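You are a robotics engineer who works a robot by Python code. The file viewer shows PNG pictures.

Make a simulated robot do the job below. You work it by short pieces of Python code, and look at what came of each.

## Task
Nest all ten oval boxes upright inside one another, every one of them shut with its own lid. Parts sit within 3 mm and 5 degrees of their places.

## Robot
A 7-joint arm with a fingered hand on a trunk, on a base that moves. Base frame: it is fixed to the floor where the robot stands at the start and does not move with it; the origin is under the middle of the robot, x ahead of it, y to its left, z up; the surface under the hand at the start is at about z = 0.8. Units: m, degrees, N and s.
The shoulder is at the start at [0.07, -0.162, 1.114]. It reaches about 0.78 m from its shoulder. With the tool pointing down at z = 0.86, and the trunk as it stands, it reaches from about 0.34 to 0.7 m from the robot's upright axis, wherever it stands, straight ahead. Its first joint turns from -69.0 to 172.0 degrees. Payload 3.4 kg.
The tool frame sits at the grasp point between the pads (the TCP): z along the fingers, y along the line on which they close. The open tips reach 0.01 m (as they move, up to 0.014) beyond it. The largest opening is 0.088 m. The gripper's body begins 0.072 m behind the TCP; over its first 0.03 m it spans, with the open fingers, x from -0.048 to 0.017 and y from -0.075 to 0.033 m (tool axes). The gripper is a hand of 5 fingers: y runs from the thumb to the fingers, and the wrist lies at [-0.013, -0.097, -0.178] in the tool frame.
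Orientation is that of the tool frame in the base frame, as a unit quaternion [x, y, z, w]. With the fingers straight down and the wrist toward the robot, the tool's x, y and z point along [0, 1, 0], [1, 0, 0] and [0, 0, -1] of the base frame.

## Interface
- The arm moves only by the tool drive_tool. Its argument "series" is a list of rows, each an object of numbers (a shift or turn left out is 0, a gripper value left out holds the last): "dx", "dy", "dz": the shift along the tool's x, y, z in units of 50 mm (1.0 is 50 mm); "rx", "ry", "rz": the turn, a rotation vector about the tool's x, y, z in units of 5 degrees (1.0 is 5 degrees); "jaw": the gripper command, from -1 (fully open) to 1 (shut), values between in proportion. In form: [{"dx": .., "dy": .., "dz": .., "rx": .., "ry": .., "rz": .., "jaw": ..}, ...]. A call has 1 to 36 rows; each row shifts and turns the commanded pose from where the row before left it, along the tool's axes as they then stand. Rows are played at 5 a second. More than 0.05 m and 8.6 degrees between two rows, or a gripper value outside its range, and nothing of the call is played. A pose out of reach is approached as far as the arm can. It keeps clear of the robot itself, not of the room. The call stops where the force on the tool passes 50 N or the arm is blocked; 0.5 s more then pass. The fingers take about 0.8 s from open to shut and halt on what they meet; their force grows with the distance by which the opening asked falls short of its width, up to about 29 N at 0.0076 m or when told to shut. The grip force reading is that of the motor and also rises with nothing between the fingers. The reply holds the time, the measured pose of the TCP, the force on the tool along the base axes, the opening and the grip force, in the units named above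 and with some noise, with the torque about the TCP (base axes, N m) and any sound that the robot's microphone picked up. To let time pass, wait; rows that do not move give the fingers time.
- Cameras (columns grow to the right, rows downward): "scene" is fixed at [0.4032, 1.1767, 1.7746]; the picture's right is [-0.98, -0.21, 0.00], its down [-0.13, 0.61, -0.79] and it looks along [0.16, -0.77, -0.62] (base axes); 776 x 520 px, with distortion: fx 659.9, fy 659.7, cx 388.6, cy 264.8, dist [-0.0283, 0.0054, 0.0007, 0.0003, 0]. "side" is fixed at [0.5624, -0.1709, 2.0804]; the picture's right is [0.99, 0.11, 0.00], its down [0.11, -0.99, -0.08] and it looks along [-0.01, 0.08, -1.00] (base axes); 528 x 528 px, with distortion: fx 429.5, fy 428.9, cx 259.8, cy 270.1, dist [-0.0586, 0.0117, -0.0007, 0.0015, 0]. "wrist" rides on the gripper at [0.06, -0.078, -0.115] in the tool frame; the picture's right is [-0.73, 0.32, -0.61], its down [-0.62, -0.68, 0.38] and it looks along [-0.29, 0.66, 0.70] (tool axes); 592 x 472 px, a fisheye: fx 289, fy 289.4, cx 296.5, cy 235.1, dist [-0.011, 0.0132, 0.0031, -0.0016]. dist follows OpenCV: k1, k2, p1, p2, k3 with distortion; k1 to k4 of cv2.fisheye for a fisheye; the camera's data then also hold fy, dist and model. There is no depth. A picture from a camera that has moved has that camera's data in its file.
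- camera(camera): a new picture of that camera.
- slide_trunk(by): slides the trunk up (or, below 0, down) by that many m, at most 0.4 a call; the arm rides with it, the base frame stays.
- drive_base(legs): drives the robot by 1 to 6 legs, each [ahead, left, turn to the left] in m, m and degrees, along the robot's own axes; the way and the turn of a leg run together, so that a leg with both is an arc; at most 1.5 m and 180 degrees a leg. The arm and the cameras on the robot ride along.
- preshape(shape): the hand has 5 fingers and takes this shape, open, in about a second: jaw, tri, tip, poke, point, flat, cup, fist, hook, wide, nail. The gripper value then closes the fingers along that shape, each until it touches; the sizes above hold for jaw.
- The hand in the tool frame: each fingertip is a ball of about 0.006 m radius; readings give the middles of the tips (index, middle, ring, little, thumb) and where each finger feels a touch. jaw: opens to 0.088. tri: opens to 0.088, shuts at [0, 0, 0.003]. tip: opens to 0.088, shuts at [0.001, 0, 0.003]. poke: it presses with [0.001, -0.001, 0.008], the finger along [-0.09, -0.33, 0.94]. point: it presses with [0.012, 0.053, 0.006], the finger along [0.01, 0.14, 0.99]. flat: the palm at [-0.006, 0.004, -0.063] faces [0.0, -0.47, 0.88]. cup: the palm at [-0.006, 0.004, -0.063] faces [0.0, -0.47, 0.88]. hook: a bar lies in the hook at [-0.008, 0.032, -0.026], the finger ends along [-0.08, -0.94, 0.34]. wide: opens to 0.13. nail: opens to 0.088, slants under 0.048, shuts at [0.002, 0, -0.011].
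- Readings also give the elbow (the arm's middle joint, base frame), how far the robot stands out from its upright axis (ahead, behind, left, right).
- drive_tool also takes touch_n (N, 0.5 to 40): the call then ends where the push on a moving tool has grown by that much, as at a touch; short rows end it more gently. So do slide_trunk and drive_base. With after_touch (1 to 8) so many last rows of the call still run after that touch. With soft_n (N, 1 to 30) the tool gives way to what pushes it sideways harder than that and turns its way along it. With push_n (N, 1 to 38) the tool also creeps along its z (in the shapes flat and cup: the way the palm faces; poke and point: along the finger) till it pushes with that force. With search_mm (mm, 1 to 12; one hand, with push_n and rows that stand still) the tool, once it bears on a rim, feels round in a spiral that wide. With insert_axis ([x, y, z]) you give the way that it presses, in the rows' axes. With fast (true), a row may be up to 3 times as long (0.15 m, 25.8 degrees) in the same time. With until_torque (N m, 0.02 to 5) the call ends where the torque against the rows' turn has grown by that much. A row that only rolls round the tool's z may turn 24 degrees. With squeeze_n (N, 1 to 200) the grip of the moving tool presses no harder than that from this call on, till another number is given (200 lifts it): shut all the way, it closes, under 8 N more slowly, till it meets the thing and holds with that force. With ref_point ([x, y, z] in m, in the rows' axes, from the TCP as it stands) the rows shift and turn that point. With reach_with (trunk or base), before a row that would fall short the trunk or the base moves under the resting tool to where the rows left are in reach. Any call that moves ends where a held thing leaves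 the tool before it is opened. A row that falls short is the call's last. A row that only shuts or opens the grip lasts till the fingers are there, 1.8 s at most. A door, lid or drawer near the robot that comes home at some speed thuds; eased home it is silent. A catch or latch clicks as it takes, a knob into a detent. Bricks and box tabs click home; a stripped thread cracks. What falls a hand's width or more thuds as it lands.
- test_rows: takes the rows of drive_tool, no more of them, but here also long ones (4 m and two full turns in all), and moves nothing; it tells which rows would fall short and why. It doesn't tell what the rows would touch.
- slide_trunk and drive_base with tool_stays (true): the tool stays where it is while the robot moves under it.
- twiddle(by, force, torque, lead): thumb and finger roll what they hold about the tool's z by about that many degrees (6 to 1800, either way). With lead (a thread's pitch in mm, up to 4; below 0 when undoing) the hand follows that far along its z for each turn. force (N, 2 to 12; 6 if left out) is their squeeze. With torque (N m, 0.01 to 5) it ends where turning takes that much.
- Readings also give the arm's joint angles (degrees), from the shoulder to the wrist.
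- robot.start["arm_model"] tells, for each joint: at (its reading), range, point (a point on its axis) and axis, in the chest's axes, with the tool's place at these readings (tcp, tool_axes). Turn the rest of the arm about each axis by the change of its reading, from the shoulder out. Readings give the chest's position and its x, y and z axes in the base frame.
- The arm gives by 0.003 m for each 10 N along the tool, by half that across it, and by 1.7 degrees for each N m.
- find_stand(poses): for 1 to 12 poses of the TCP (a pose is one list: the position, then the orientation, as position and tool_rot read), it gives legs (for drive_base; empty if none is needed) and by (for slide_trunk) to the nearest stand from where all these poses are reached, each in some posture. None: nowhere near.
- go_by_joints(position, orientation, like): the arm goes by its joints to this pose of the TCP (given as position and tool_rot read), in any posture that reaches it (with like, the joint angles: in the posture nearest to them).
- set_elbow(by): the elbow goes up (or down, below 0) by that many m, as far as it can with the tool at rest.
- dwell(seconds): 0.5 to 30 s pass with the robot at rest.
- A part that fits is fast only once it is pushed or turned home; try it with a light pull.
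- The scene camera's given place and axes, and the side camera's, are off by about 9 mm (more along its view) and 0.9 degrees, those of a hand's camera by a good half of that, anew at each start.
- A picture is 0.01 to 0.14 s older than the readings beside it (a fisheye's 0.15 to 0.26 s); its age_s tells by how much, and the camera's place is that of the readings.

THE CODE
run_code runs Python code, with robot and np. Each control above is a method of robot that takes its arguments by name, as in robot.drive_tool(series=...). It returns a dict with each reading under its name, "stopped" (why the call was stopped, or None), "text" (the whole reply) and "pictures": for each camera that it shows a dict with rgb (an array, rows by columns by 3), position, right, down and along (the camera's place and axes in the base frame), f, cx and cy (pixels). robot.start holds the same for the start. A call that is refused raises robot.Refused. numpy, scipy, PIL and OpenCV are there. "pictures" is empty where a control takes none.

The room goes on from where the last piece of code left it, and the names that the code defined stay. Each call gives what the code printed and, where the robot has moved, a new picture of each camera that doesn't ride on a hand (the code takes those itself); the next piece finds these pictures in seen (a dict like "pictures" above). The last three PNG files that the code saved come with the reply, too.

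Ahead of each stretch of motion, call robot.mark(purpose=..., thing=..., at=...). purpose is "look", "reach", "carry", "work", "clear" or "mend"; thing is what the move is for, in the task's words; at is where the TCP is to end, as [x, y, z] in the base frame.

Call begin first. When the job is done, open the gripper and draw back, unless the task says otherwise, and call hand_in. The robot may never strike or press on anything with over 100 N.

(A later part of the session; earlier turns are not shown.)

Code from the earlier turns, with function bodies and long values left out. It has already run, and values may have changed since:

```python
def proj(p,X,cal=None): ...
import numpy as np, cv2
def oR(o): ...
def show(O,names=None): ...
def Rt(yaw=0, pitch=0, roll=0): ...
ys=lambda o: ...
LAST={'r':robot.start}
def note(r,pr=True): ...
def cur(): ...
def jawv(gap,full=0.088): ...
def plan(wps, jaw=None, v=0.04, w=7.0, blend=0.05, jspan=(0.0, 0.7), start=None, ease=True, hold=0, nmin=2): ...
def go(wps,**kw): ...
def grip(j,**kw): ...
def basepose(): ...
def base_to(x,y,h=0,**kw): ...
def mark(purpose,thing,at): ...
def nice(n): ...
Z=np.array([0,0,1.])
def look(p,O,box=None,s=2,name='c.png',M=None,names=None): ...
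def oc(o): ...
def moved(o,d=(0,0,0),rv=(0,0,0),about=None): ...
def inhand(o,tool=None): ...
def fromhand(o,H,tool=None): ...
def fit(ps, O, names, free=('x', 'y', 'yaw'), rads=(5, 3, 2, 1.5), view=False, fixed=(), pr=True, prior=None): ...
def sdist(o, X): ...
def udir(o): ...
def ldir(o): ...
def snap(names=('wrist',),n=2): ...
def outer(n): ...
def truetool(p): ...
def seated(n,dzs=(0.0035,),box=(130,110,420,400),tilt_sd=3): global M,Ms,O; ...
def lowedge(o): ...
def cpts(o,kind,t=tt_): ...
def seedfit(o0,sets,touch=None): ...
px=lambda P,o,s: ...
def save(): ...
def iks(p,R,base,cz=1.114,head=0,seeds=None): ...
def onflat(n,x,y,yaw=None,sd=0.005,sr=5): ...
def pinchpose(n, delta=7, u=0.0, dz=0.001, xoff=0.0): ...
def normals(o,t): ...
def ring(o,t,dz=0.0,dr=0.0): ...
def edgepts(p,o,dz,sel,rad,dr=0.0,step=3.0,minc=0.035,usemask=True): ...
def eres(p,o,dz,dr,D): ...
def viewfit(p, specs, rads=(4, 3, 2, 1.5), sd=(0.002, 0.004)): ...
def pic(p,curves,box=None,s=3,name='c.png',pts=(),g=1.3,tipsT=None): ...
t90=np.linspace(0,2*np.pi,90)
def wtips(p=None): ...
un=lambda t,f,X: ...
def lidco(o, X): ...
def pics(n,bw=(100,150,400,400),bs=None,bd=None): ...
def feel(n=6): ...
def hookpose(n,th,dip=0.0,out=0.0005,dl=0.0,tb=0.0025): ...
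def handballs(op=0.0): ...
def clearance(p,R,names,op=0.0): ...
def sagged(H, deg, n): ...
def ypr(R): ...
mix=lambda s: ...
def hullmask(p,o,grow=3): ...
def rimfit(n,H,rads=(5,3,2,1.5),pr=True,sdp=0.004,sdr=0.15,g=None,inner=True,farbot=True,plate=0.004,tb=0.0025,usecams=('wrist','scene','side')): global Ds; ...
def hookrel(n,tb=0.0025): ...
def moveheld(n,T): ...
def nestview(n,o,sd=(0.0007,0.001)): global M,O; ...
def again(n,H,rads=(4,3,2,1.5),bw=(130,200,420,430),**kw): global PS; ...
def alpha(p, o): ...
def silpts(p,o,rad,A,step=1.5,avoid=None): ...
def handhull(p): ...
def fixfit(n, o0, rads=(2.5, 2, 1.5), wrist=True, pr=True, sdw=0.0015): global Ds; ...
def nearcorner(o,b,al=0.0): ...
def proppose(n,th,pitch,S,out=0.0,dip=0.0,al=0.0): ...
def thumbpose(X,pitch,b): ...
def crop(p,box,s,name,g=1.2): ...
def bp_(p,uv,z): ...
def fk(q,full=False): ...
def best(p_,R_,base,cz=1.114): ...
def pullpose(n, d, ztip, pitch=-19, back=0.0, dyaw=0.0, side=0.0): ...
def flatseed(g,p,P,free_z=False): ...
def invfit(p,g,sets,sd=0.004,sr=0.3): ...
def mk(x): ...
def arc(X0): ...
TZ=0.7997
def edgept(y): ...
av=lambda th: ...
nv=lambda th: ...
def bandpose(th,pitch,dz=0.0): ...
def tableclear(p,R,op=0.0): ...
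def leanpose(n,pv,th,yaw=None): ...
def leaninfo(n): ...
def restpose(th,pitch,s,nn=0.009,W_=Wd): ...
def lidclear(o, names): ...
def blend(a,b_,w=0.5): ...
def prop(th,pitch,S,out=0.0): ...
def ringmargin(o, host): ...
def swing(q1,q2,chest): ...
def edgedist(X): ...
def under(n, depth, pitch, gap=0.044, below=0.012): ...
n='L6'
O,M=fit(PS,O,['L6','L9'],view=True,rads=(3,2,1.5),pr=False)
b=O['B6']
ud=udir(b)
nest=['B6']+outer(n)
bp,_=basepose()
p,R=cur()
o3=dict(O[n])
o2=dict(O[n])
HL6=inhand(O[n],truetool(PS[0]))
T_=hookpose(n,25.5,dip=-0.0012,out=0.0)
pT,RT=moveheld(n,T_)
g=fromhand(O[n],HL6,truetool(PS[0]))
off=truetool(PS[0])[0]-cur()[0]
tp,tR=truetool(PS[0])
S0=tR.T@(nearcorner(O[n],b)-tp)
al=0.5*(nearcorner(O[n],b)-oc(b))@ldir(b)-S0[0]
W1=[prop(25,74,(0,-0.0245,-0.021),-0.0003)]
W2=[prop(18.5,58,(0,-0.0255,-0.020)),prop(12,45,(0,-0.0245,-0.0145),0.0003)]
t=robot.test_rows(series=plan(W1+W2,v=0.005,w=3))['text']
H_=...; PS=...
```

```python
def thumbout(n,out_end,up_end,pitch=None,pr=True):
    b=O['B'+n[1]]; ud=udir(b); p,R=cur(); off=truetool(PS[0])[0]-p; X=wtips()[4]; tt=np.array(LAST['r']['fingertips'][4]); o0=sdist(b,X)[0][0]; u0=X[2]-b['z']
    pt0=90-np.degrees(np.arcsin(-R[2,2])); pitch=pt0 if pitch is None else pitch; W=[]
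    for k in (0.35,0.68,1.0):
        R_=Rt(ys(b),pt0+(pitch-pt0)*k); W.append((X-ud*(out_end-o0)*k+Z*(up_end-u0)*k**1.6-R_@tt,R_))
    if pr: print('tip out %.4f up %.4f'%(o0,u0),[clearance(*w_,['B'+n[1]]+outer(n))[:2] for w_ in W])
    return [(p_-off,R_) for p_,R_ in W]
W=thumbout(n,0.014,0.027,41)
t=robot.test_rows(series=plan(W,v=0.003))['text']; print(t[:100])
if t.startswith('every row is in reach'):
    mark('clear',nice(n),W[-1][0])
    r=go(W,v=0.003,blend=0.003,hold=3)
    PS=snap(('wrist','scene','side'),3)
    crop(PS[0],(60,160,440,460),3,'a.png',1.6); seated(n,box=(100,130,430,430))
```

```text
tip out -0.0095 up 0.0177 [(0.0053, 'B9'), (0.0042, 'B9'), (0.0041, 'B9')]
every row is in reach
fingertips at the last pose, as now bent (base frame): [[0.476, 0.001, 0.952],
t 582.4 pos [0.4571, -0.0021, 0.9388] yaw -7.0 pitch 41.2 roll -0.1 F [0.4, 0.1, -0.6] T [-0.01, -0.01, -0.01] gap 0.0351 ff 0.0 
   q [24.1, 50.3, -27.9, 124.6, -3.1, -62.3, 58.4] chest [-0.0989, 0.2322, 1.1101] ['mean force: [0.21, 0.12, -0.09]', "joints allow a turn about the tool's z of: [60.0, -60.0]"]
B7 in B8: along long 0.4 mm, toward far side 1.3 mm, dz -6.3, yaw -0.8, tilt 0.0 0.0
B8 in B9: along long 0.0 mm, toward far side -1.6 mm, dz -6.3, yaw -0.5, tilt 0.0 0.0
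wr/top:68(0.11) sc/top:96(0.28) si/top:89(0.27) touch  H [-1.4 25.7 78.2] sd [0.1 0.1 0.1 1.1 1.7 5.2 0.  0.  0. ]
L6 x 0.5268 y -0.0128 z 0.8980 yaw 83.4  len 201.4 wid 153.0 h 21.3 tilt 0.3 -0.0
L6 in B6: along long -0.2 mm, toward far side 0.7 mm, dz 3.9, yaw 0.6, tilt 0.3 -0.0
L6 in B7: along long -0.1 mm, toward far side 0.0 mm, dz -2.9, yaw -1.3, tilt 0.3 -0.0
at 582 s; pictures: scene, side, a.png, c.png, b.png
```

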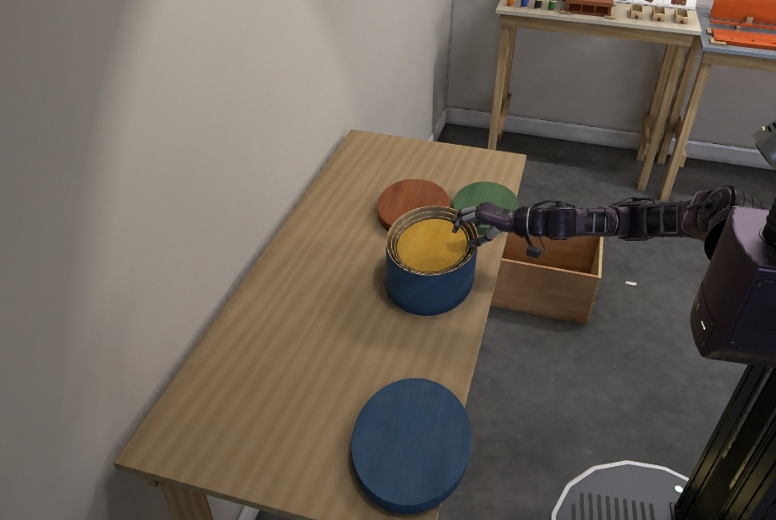

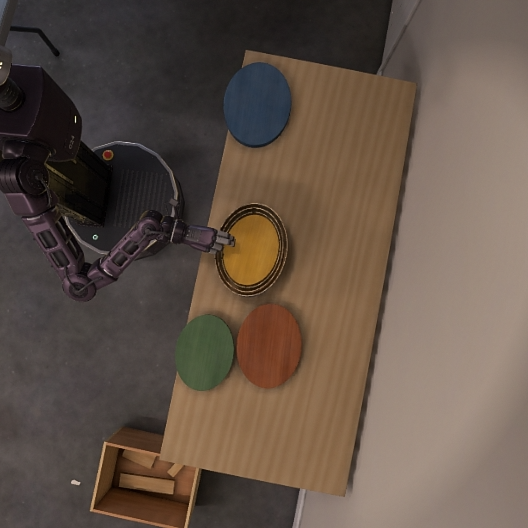

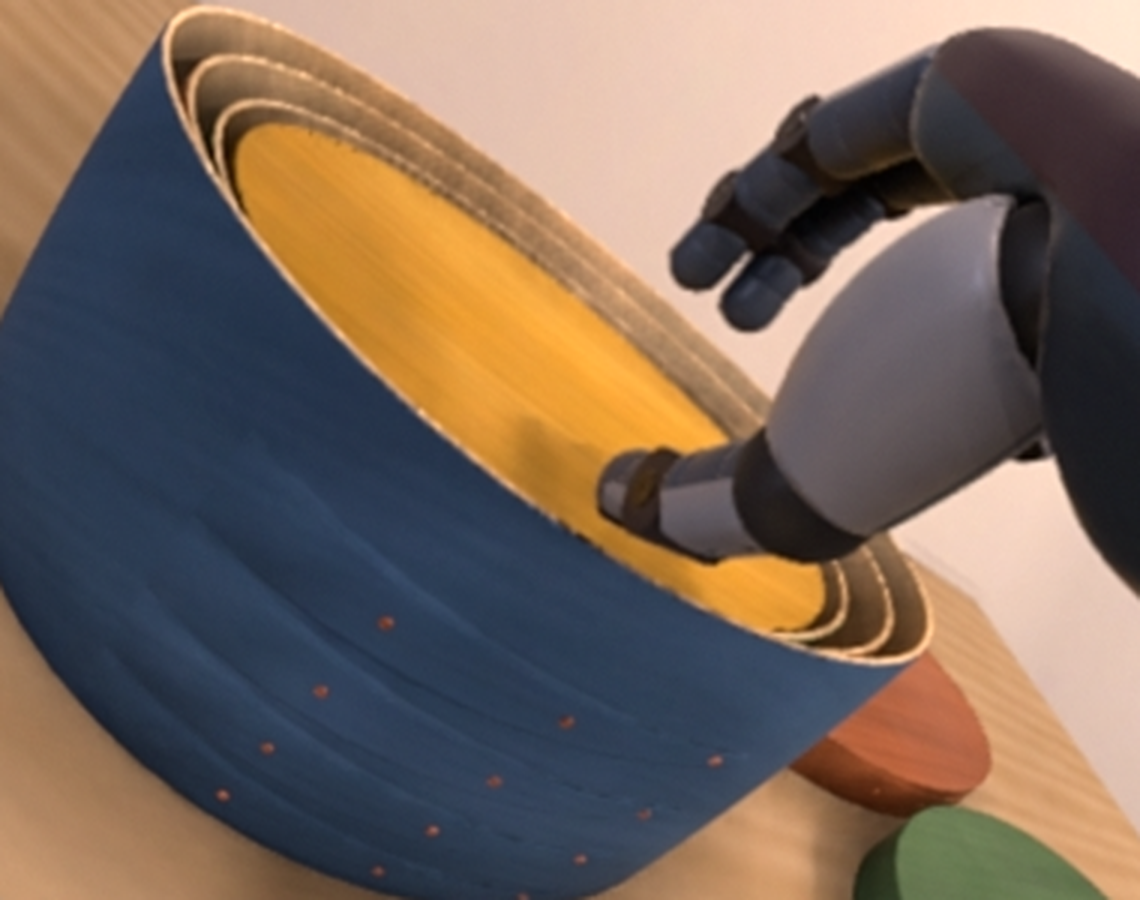

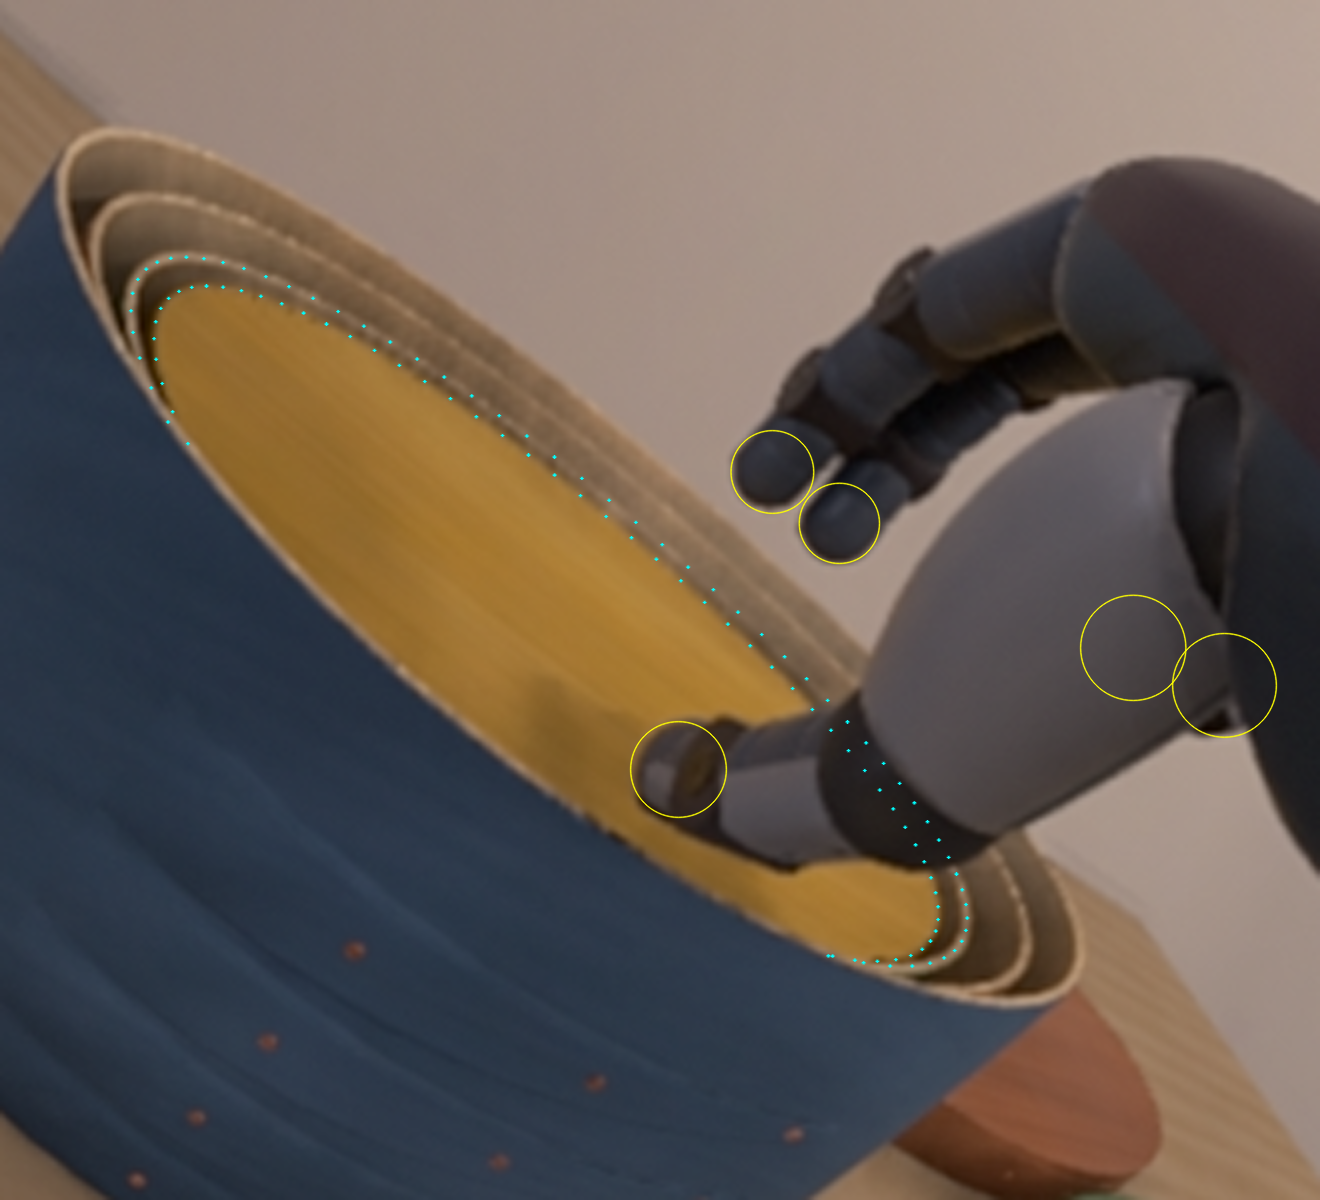

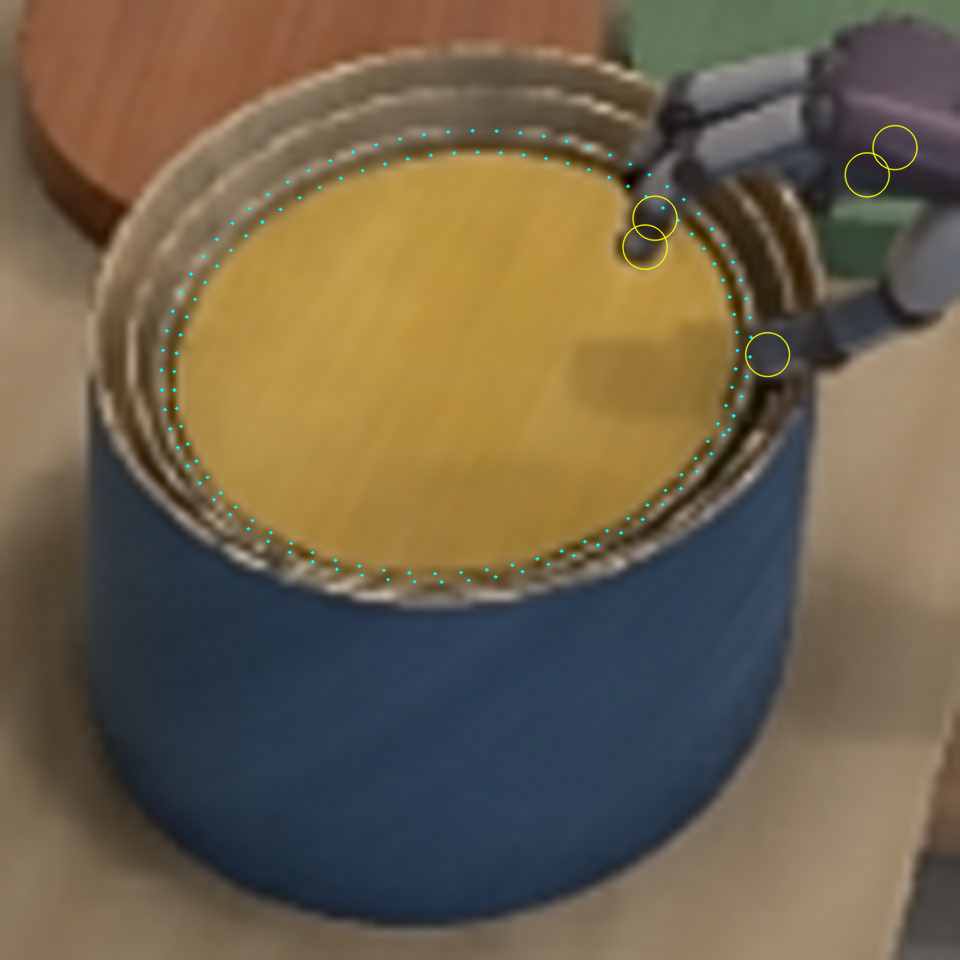

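```python
save(); n='L7'
O,M=fit(PS[1:],O,['L7','L8'],rads=(2,1.5),pr=False); show(O,['L7','L8']); o=O[n]; o['h']=o['z']-TZ
print('overhang',o['b']-edgedist(oc(o)),'gap to L8',sdist(O['L8'],ring(o,np.linspace(0,2*np.pi,721)))[0].min())
pre=under(n,-0.024,100,below=0.0125); stand=np.array([-0.125,-0.08]); bp,_=basepose(); dz=0.07
pa=pre[0]+np.r_[bp-stand,dz]; p,R=cur(); print(pre[0],pa)
wp=[(p+[-0.012,0,0.014],Rt(-7,43)),(np.array([0.385,0.0,0.955]),Rt(-5,65)),(pa+[0,0,0.03],Rt(ys(o),92)),(pa,pre[1])]
for w_ in wp: print(clearance(*w_,['B9']))
t=robot.test_rows(series=plan(wp))['text']; print(t[:300])
if t.startswith('every row is in reach'):
    mark('clear',nice('L6'),wp[0][0]); mark('reach',nice(n),pre[0])
    r=go(wp,v=[0.008,0.022,0.022,0.015],w=6,blend=0.02,jaw=jawv(0.044),jspan=(0.4,0.8))
    base_to(*stand); note(robot.slide_trunk(by=-dz))
    PS=snap(('wrist','scene','side'),2)
    O,M=fit(PS,O,['L7','L8'],view=True,fixed=['B9'],rads=(3,2,1.5),pr=False); show(O,['L7','L8'])
    print('off',truetool(PS[0])[0]-cur()[0],lidco(O[n],wtips()[[0,1,4]]),LAST['r']['fingertips'])
    look(PS[0],O,None,2,'a.png',M,names=['L7']); c=proj(PS[1],oc(O[n])[None])[0].astype(int); pic(PS[1],[ring(O[n],t90),ring(O[n],t90,-O[n]['h']),np.array([edgept(y) for y in np.arange(-0.6,-0.1,0.01)])],(c[0]-60,c[1]-50,c[0]+80,c[1]+50),7,'b.png',tipsT=wtips()[[0,1,4]])
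```

```text
L7 x 0.4244 y -0.3210 z 0.8213 yaw 87.1  len 225.3 wid 172.0 h 21.5 tilt 0.0 0.0
L8 x 0.6101 y -0.2792 z 0.8231 yaw 91.9  len 247.6 wid 190.1 h 23.4 tilt 0.0 0.0
overhang 0.017384475636559843 gap to L8 0.0071424678589836355
[ 0.30640859 -0.31498172  0.81622329] [ 0.33250859 -0.00278172  0.88622329]
(0.0129, 'B9', [0.001, -0.024, 0.003])
(0.0459, 'B9', [0.001, -0.024, 0.003])
(0.0835, 'B9', [0.001, -0.024, 0.003])
(0.0802, 'B9', [0.001, -0.024, 0.003])
every row is in reach
fingertips at the last pose, as now bent (base frame): [[0.331, 0.003, 0.911], [0.33, -0.011, 0.912], [0.286, -0.023, 0.874], [0.28, -0.032, 0.872], [0.339, -0.004, 0.864]]
t 586.4 pos [0.3317, -0.0044, 0.8885] yaw 178.9 pitch 80.3 roll 178.2 F [0.6, 0.2, 0.6] T [0.0, -0.01, 0.01] gap 0.0427 ff 0.0 
   q [-12.2, 34.9, -21.2, 100.5, -132.6, -65.8, 151.2] chest [-0.0993, 0.2326, 1.1102] ["joints allow a turn about the tool's z of: [70.0, -160.0]"]
t 589.0 pos [0.3034, -0.3203, 0.8881] yaw 178.4 pitch 80.1 roll 178.4 F [-0.1, 0.2, 1.6] T [0.0, -0.02, -0.03] gap 0.0427 ff 0.1 
   q [-12.2, 34.9, -21.2, 100.4, -132.6, -65.9, 151.3] chest [-0.1261, -0.0805, 1.1105] 
t 590.3 pos [0.3033, -0.3187, 0.8181] yaw 178.4 pitch 80.2 roll 178.4 F [-0.2, 0.0, 0.2] T [0.02, 0.04, 0.02] gap 0.0427 ff 0.1 
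   q [-12.1, 34.8, -21.3, 99.9, -132.9, -66.1, 151.6] chest [-0.1265, -0.0799, 1.0438] 
L7 x 0.4243 y -0.3210 z 0.8213 yaw 87.9  len 225.3 wid 172.0 h 21.6 tilt 0.0 0.0
L8 x 0.6101 y -0.2792 z 0.8231 yaw 91.9  len 247.6 wid 190.1 h 23.4 tilt 0.0 0.0
off [3.06830171e-03 1.26648885e-03 6.95909290e-05] [[  6.4 -32.9  45.9]
 [ -8.3 -33.6  47.9]
 [ -0.7 -24.6  -8.5]] [[0.0071, 0.0272, 0.0036], [-0.0076, 0.0292, 0.0036], [-0.0213, -0.0055, -0.0457], [-0.0307, -0.0068, -0.0521], [0.0002, -0.0278, 0.0028]]
at 590 s; pictures: scene, side, a.png, b.png
```

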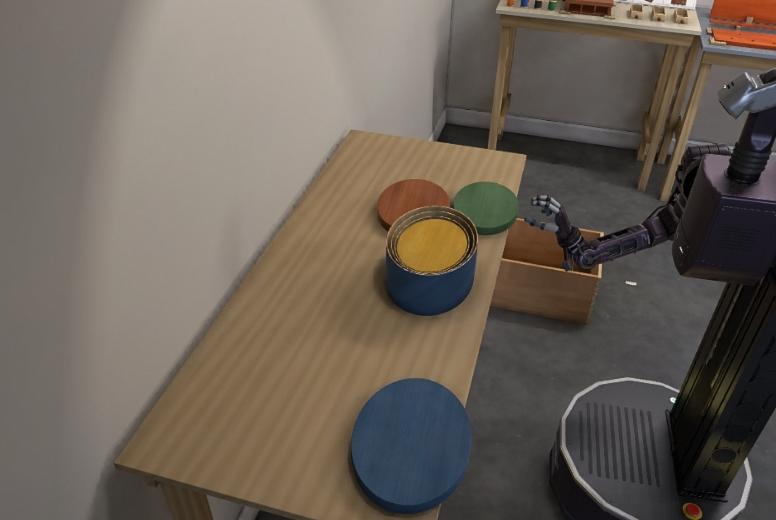

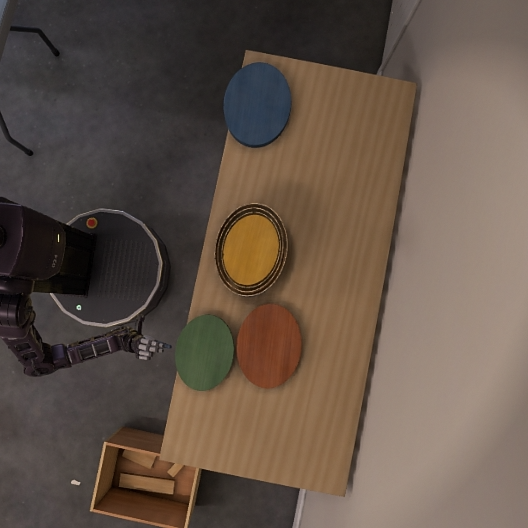

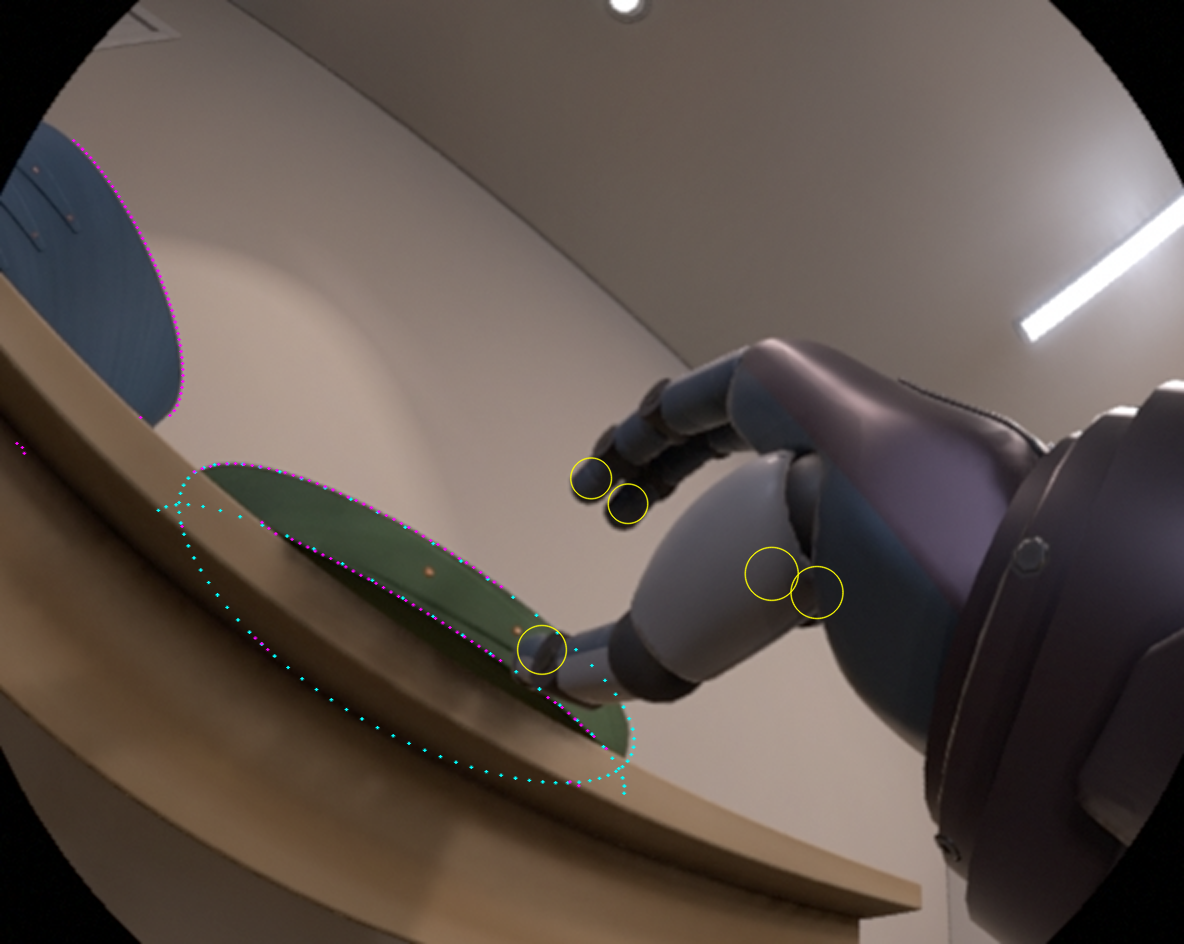

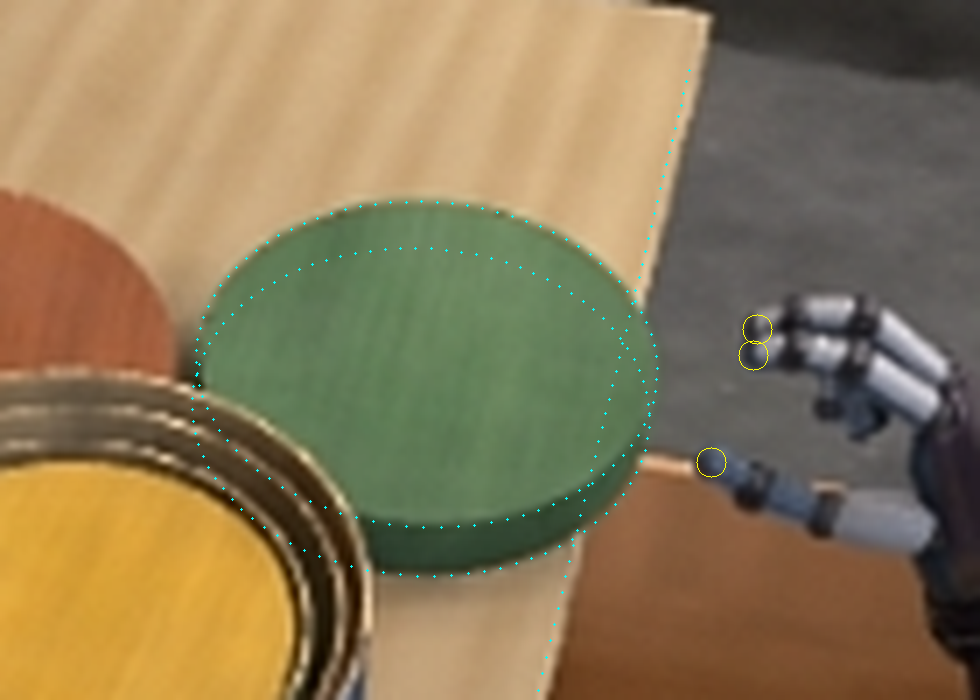

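```python
off=truetool(PS[0])[0]-cur()[0]; o=O[n]; o['yaw']=np.radians(87.3); udl=udir(o); R1=Rt(ys(o),101); TT=np.array([0,-0.028,0.0025])
N0=oc(o)-udl*o['b']-o['h']*Z
tip=lambda d,z,R_=None:(N0+udl*d+Z*z-(R1 if R_ is None else R_)@TT-off,R1 if R_ is None else R_)
t=robot.test_rows(series=plan([tip(-0.008,-0.0115),tip(0.012,-0.0115),tip(0.010,0.02),tip(0.03,0.026)],v=0.006))['text']; print(t[:200])
if t.startswith('every row is in reach'):
    mark('reach',nice(n),tip(0.01,-0.0115)[0])
    r=go([tip(-0.008,-0.0115),tip(0.003,-0.0115)],v=0.006,blend=0.004)
    r=go([tip(0.011,-0.0115)],v=0.002,touch_n=1.5,ease=False)
    d0=(cur()[0]+off+R1@TT-N0)@udl; print('depth',d0)
    mark('work',nice(n),tip(0.03,0.026)[0])
    r=go([tip(d0-0.0005,0.002),tip(d0+0.004,0.018),tip(0.031,0.027)],v=0.004,blend=0.005,hold=2); feel(1)
    PS=snap(('wrist','scene','side'),2)
    H_=fixfit(n,leanpose(n,oc(o)+udl*(o['b']+0.007)-o['h']*Z,8,87.3),rads=(4,3,2,1.5),wrist=False); lo=leaninfo(n); pics(n,bw=(40,140,400,440)); print(lidco(O[n],wtips()[[0,1,4]]))
```

```text
every row is in reach
fingertips at the last pose, as now bent (base frame): [[0.356, -0.312, 0.879], [0.355, -0.326, 0.88], [0.313, -0.338, 0.838], [0.307, -0.348, 0.835], [0.366, -0.32, 0.825]]
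t 591.8 pos [0.3307, -0.3185, 0.8137] yaw 178.1 pitch 79.1 roll 179.3 F [0.1, 0.1, -0.2] T [0.0, 0.01, -0.02] gap 0.0427 ff 0.1 
   q [-5.9, 33.5, -23.3, 93.7, -133.7, -66.5, 154.0] chest [-0.1263, -0.0799, 1.0438] ["joints allow a turn about the tool's z of: [60.0, -160.0]"]
t 593.2 pos [0.3357, -0.3184, 0.8151] yaw 178.1 pitch 79.1 roll 179.3 F [0.6, -0.6, -0.2] T [-0.01, -0.01, -0.02] gap 0.0429 ff 0.1 STOP: stopped in row 4: the force on the tool changed by as much as was asked; the commanded pose now lies on the row's line, as far along as the tool got
   q [-5.1, 33.3, -23.5, 93.1, -133.5, -66.3, 154.1] chest [-0.1263, -0.0799, 1.0438] ["joints allow a turn about the tool's z of: [60.0, -160.0]", "stopped in row 4: the force on the tool changed by as much as was asked; the commanded pose now lies on the row's line, as far along as the tool got"]
depth 0.008166070247569003
t 596.4 pos [0.3594, -0.3187, 0.8543] yaw 176.4 pitch 78.5 roll -179.0 F [0.9, 0.4, 0.2] T [0.0, -0.02, 0.02] gap 0.0438 ff 0.0 
   q [-1.7, 34.7, -22.1, 97.8, -129.9, -59.9, 150.7] chest [-0.1262, -0.08, 1.0438] ['mean force: [-0.23, -0.03, 0.25]', 'touch: [-, -, -, -, [0.0003, -0.0288, -0.0237]]', "joints allow a turn about the tool's z of: [190.0, -160.0]"]
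0 no touch [ 7.1 27.2  3.6]
1 no touch [-7.6 29.2  3.6]
thumb tip [ -0.1 -29.    2.3] contact [  0.3 -28.8 -23.7] normal toward tip side -90 deg
sc/-0:43(0.06) sc/-22:33(0.24) si/-0:73(0.17) si/-22:23(0.24) wrist shift [0. 0. 0.]
L7: tilt far 7.9, side 1.4; yaw to box 0.1; far inner corner: out -70.7, up -102.1, along -315.5; centre along -315.6
L7 tilt 8.0 side 1.3; foot u 152.9 l -531.2 z -1.6; near inner corner u -13.3 z 22.2, in tool [  4.5 -28.6 -24. ]
[[  1.9  14.6  61.8]
 [-12.8  14.4  63.5]
 [ -3.6  24.7   8.3]]
at 596 s; pictures: scene, side, c.png, b.png, a.png
```

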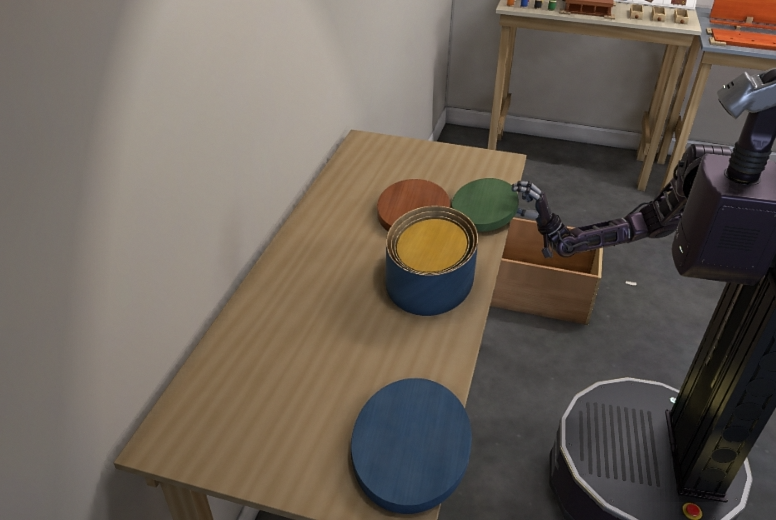

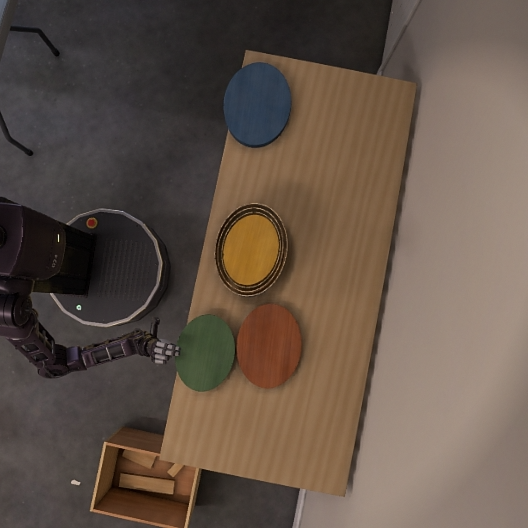

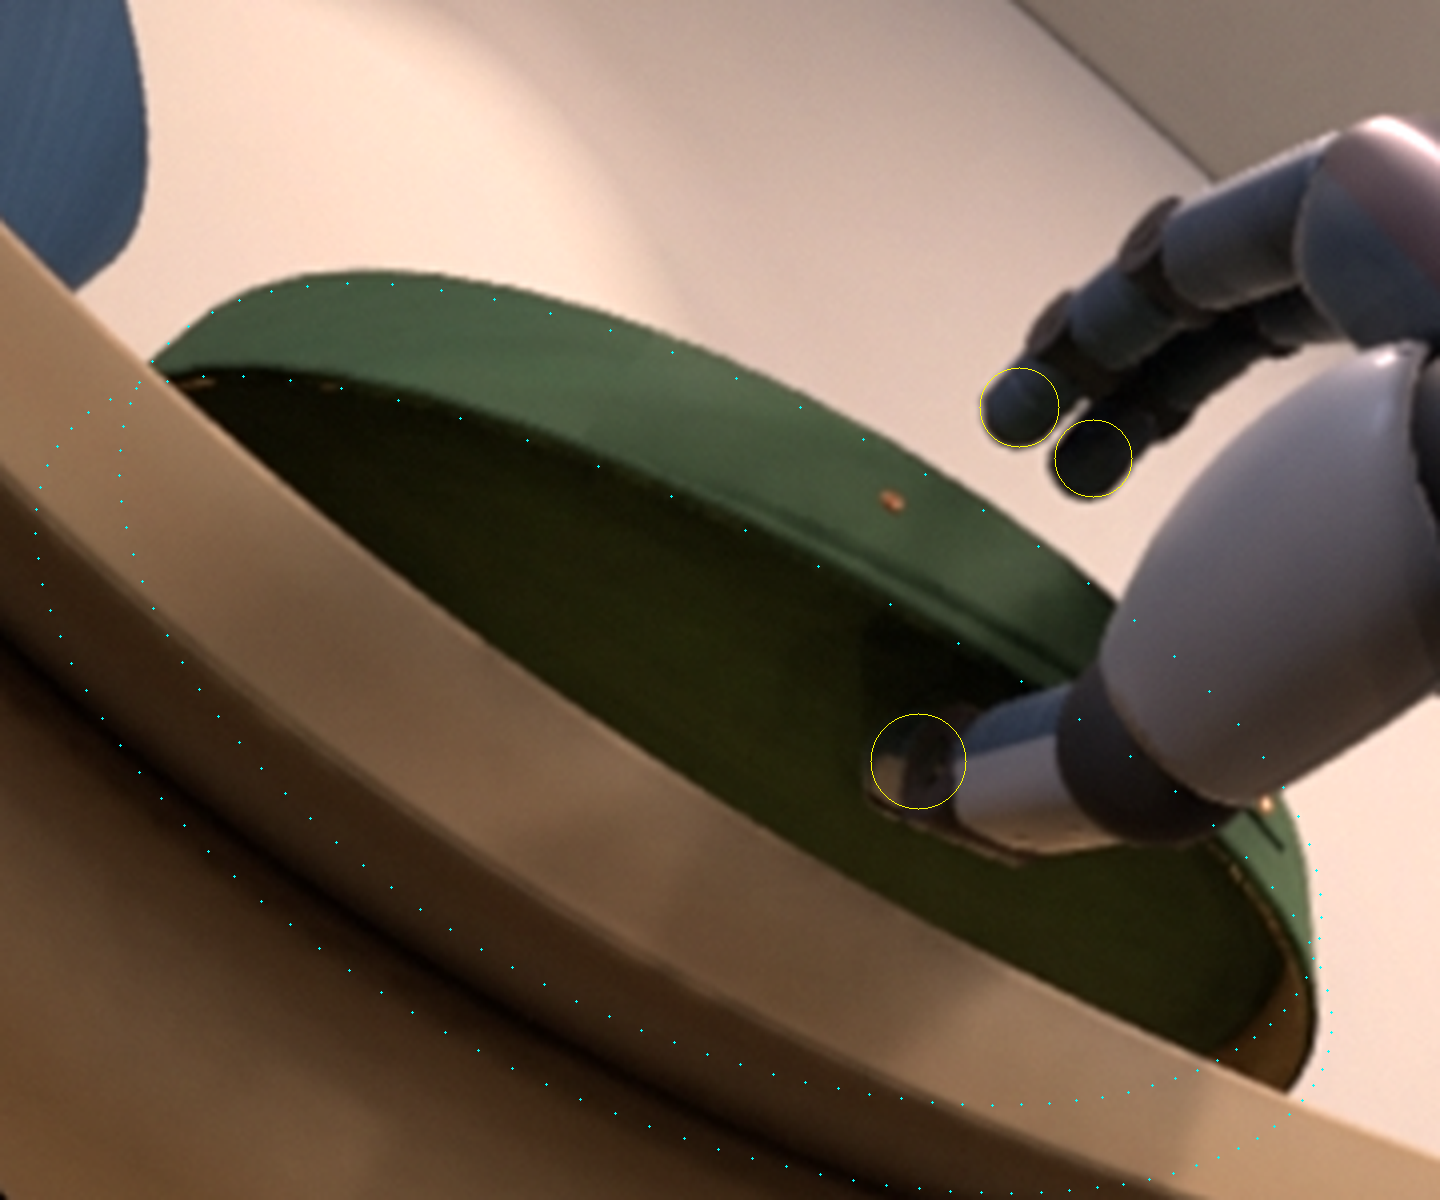

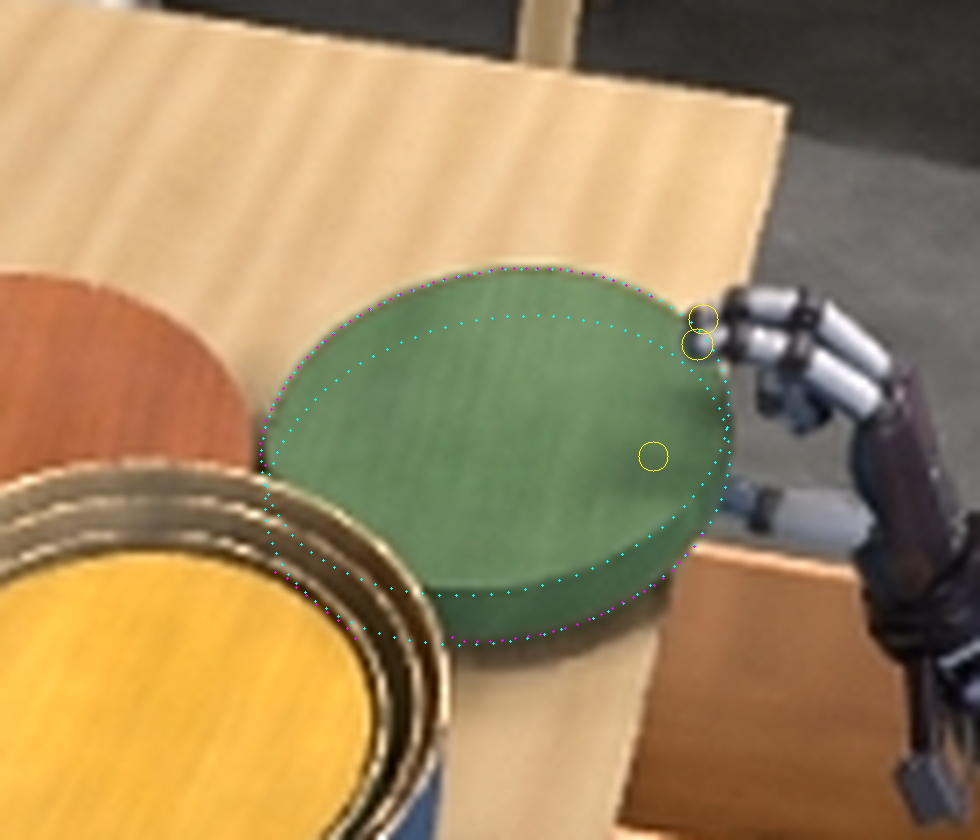

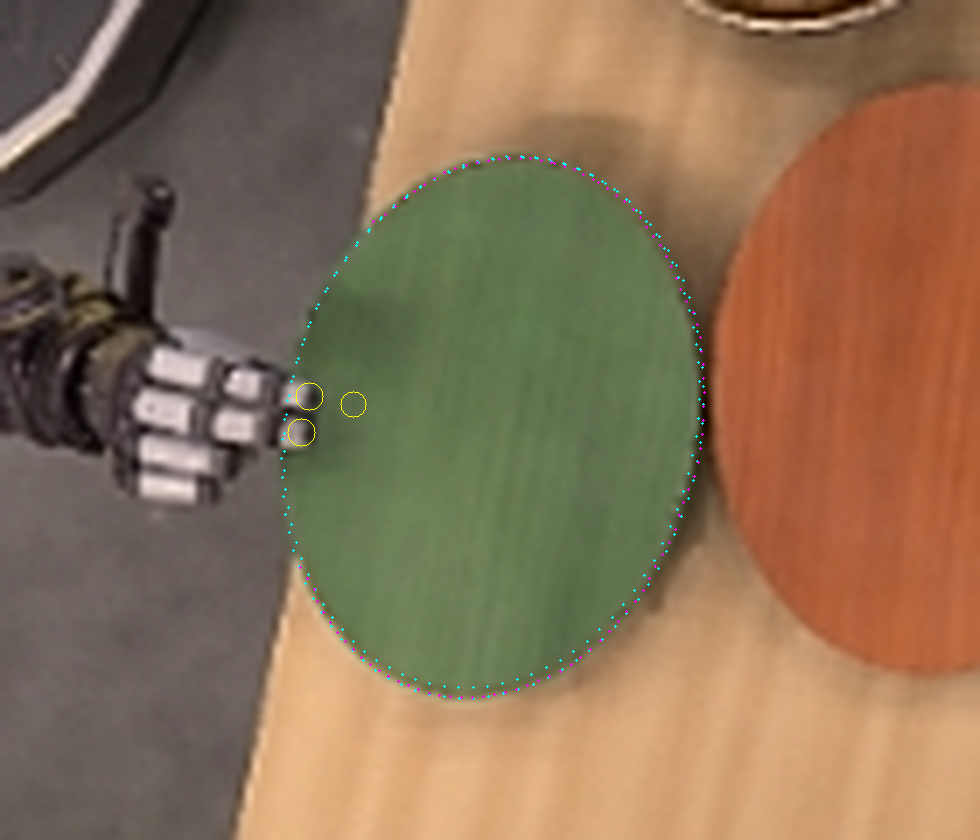

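```python
p,R=cur(); p1=p+udl*0.007
mark('carry',nice(n),[0.48,-0.01,0.98])
r=go([(p1,R1)],jaw=jawv(0.010),jspan=(0,1),nmin=6,v=0.003)
r=go([(p1,R1)],jaw=1,jspan=(0,0.01),squeeze_n=12,hold=2); feel(1); print(r.get('touch'))
r=go([(p1+udl*0.004+Z*0.03,R1),(p1+udl*0.03+Z*0.085,Rt(ys(o)-1,97))],v=[0.007,0.012],w=2,blend=0.02,hold=2); feel(1); print(r.get('touch'))
PS=snap(('wrist','scene','side'),2); tp,tR=truetool(PS[0])
g=leanpose(n,np.zeros(3),19,87); g=moved(g,d=tp+tR@np.array([0,-0.012,-0.026])-nearcorner(g,o))
H_=fixfit(n,g,rads=(6,5,4,3,2,1.5),wrist=False); lo=leaninfo(n); pics(n,bw=(20,140,400,460)); print(lidco(O[n],wtips()[[0,1,4]]))
```

```text
t 600.2 pos [0.3657, -0.32, 0.854] yaw 175.9 pitch 79.0 roll -178.7 F [0.6, -0.1, -0.1] T [-0.03, 0.0, 0.02] gap 0.0094 ff 0.0 
   q [-0.6, 34.6, -22.4, 96.9, -129.5, -59.2, 150.9] chest [-0.1262, -0.08, 1.0438] ["joints allow a turn about the tool's z of: [190.0, -160.0]"]
t 601.4 pos [0.3666, -0.3186, 0.8541] yaw 178.3 pitch 79.3 roll 178.9 F [-0.1, 0.0, 0.4] T [0.04, 0.03, 0.01] gap 0.0013 ff 11.8 
   q [-0.5, 34.3, -22.3, 97.1, -129.1, -58.9, 150.8] chest [-0.1261, -0.08, 1.0438] ['mean force: [0.01, -0.23, 0.02]', 'touch: [[0.0072, 0.0021, 0.0031], [-0.0063, 0.0016, 0.0014], -, -, [0.0, -0.0026, 0.0034]]', "joints allow a turn about the tool's z of: [190.0, -160.0]"]
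index tip [6.2 6.5 3.5] contact [7.2 2.1 3.1] normal toward tip side -5 deg
middle tip [-6.7  5.4  3.8] contact [-6.3  1.6  1.4] normal toward tip side -32 deg
thumb tip [-0.3 -6.3  1.7] contact [ 0.  -2.6  3.4] normal toward tip side 25 deg
[[0.0072, 0.0021, 0.0031], [-0.0063, 0.0016, 0.0014], None, None, [0.0, -0.0026, 0.0034]]
t 604.2 pos [0.3973, -0.3204, 0.9413] yaw 175.0 pitch 82.7 roll -178.7 F [-0.3, 1.5, -1.3] T [-0.01, 0.03, 0.04] gap 0.0017 ff 11.9 
   q [3.2, 32.9, -12.5, 111.0, -115.6, -37.0, 136.4] chest [-0.126, -0.08, 1.0438] ['mean force: [-0.01, -0.03, -0.81]', 'touch: [[0.007, 0.0024, 0.0004], [-0.0059, 0.0025, 0.002], -, -, [0.0003, -0.0027, 0.0029]]', "joints allow a turn about the tool's z of: [100.0, -180.0]"]
index tip [6.9 6.  3.8] contact [7.  2.4 0.4] normal toward tip side -43 deg
middle tip [-6.4  5.4  4.6] contact [-5.9  2.5  2. ] normal toward tip side -42 deg
thumb tip [ 0.2 -6.1  2.5] contact [ 0.3 -2.7  2.9] normal toward tip side 7 deg
[[0.007, 0.0024, 0.0004], [-0.0059, 0.0025, 0.002], None, None, [0.0003, -0.0027, 0.0029]]
sc/-0:47(0.09) sc/-22:40(0.09) si/-0:73(0.19) si/-22:31(0.26) wrist shift [0. 0. 0.]
L7: tilt far 16.8, side 1.6; yaw to box 3.2; far inner corner: out -46.2, up -22.8, along -309.3; centre along -313.5
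L7 tilt 16.8 side 1.4; foot u 179.1 l -545.6 z 77.6; near inner corner u 16.9 z 126.9, in tool [  0.5 -10.9 -26.3]
[[ 5.5 22.4 27.8]
 [-7.9 22.8 27.4]
 [-1.1 22.6 16.1]]
at 604 s; pictures: scene, side, c.png, b.png, a.png
```

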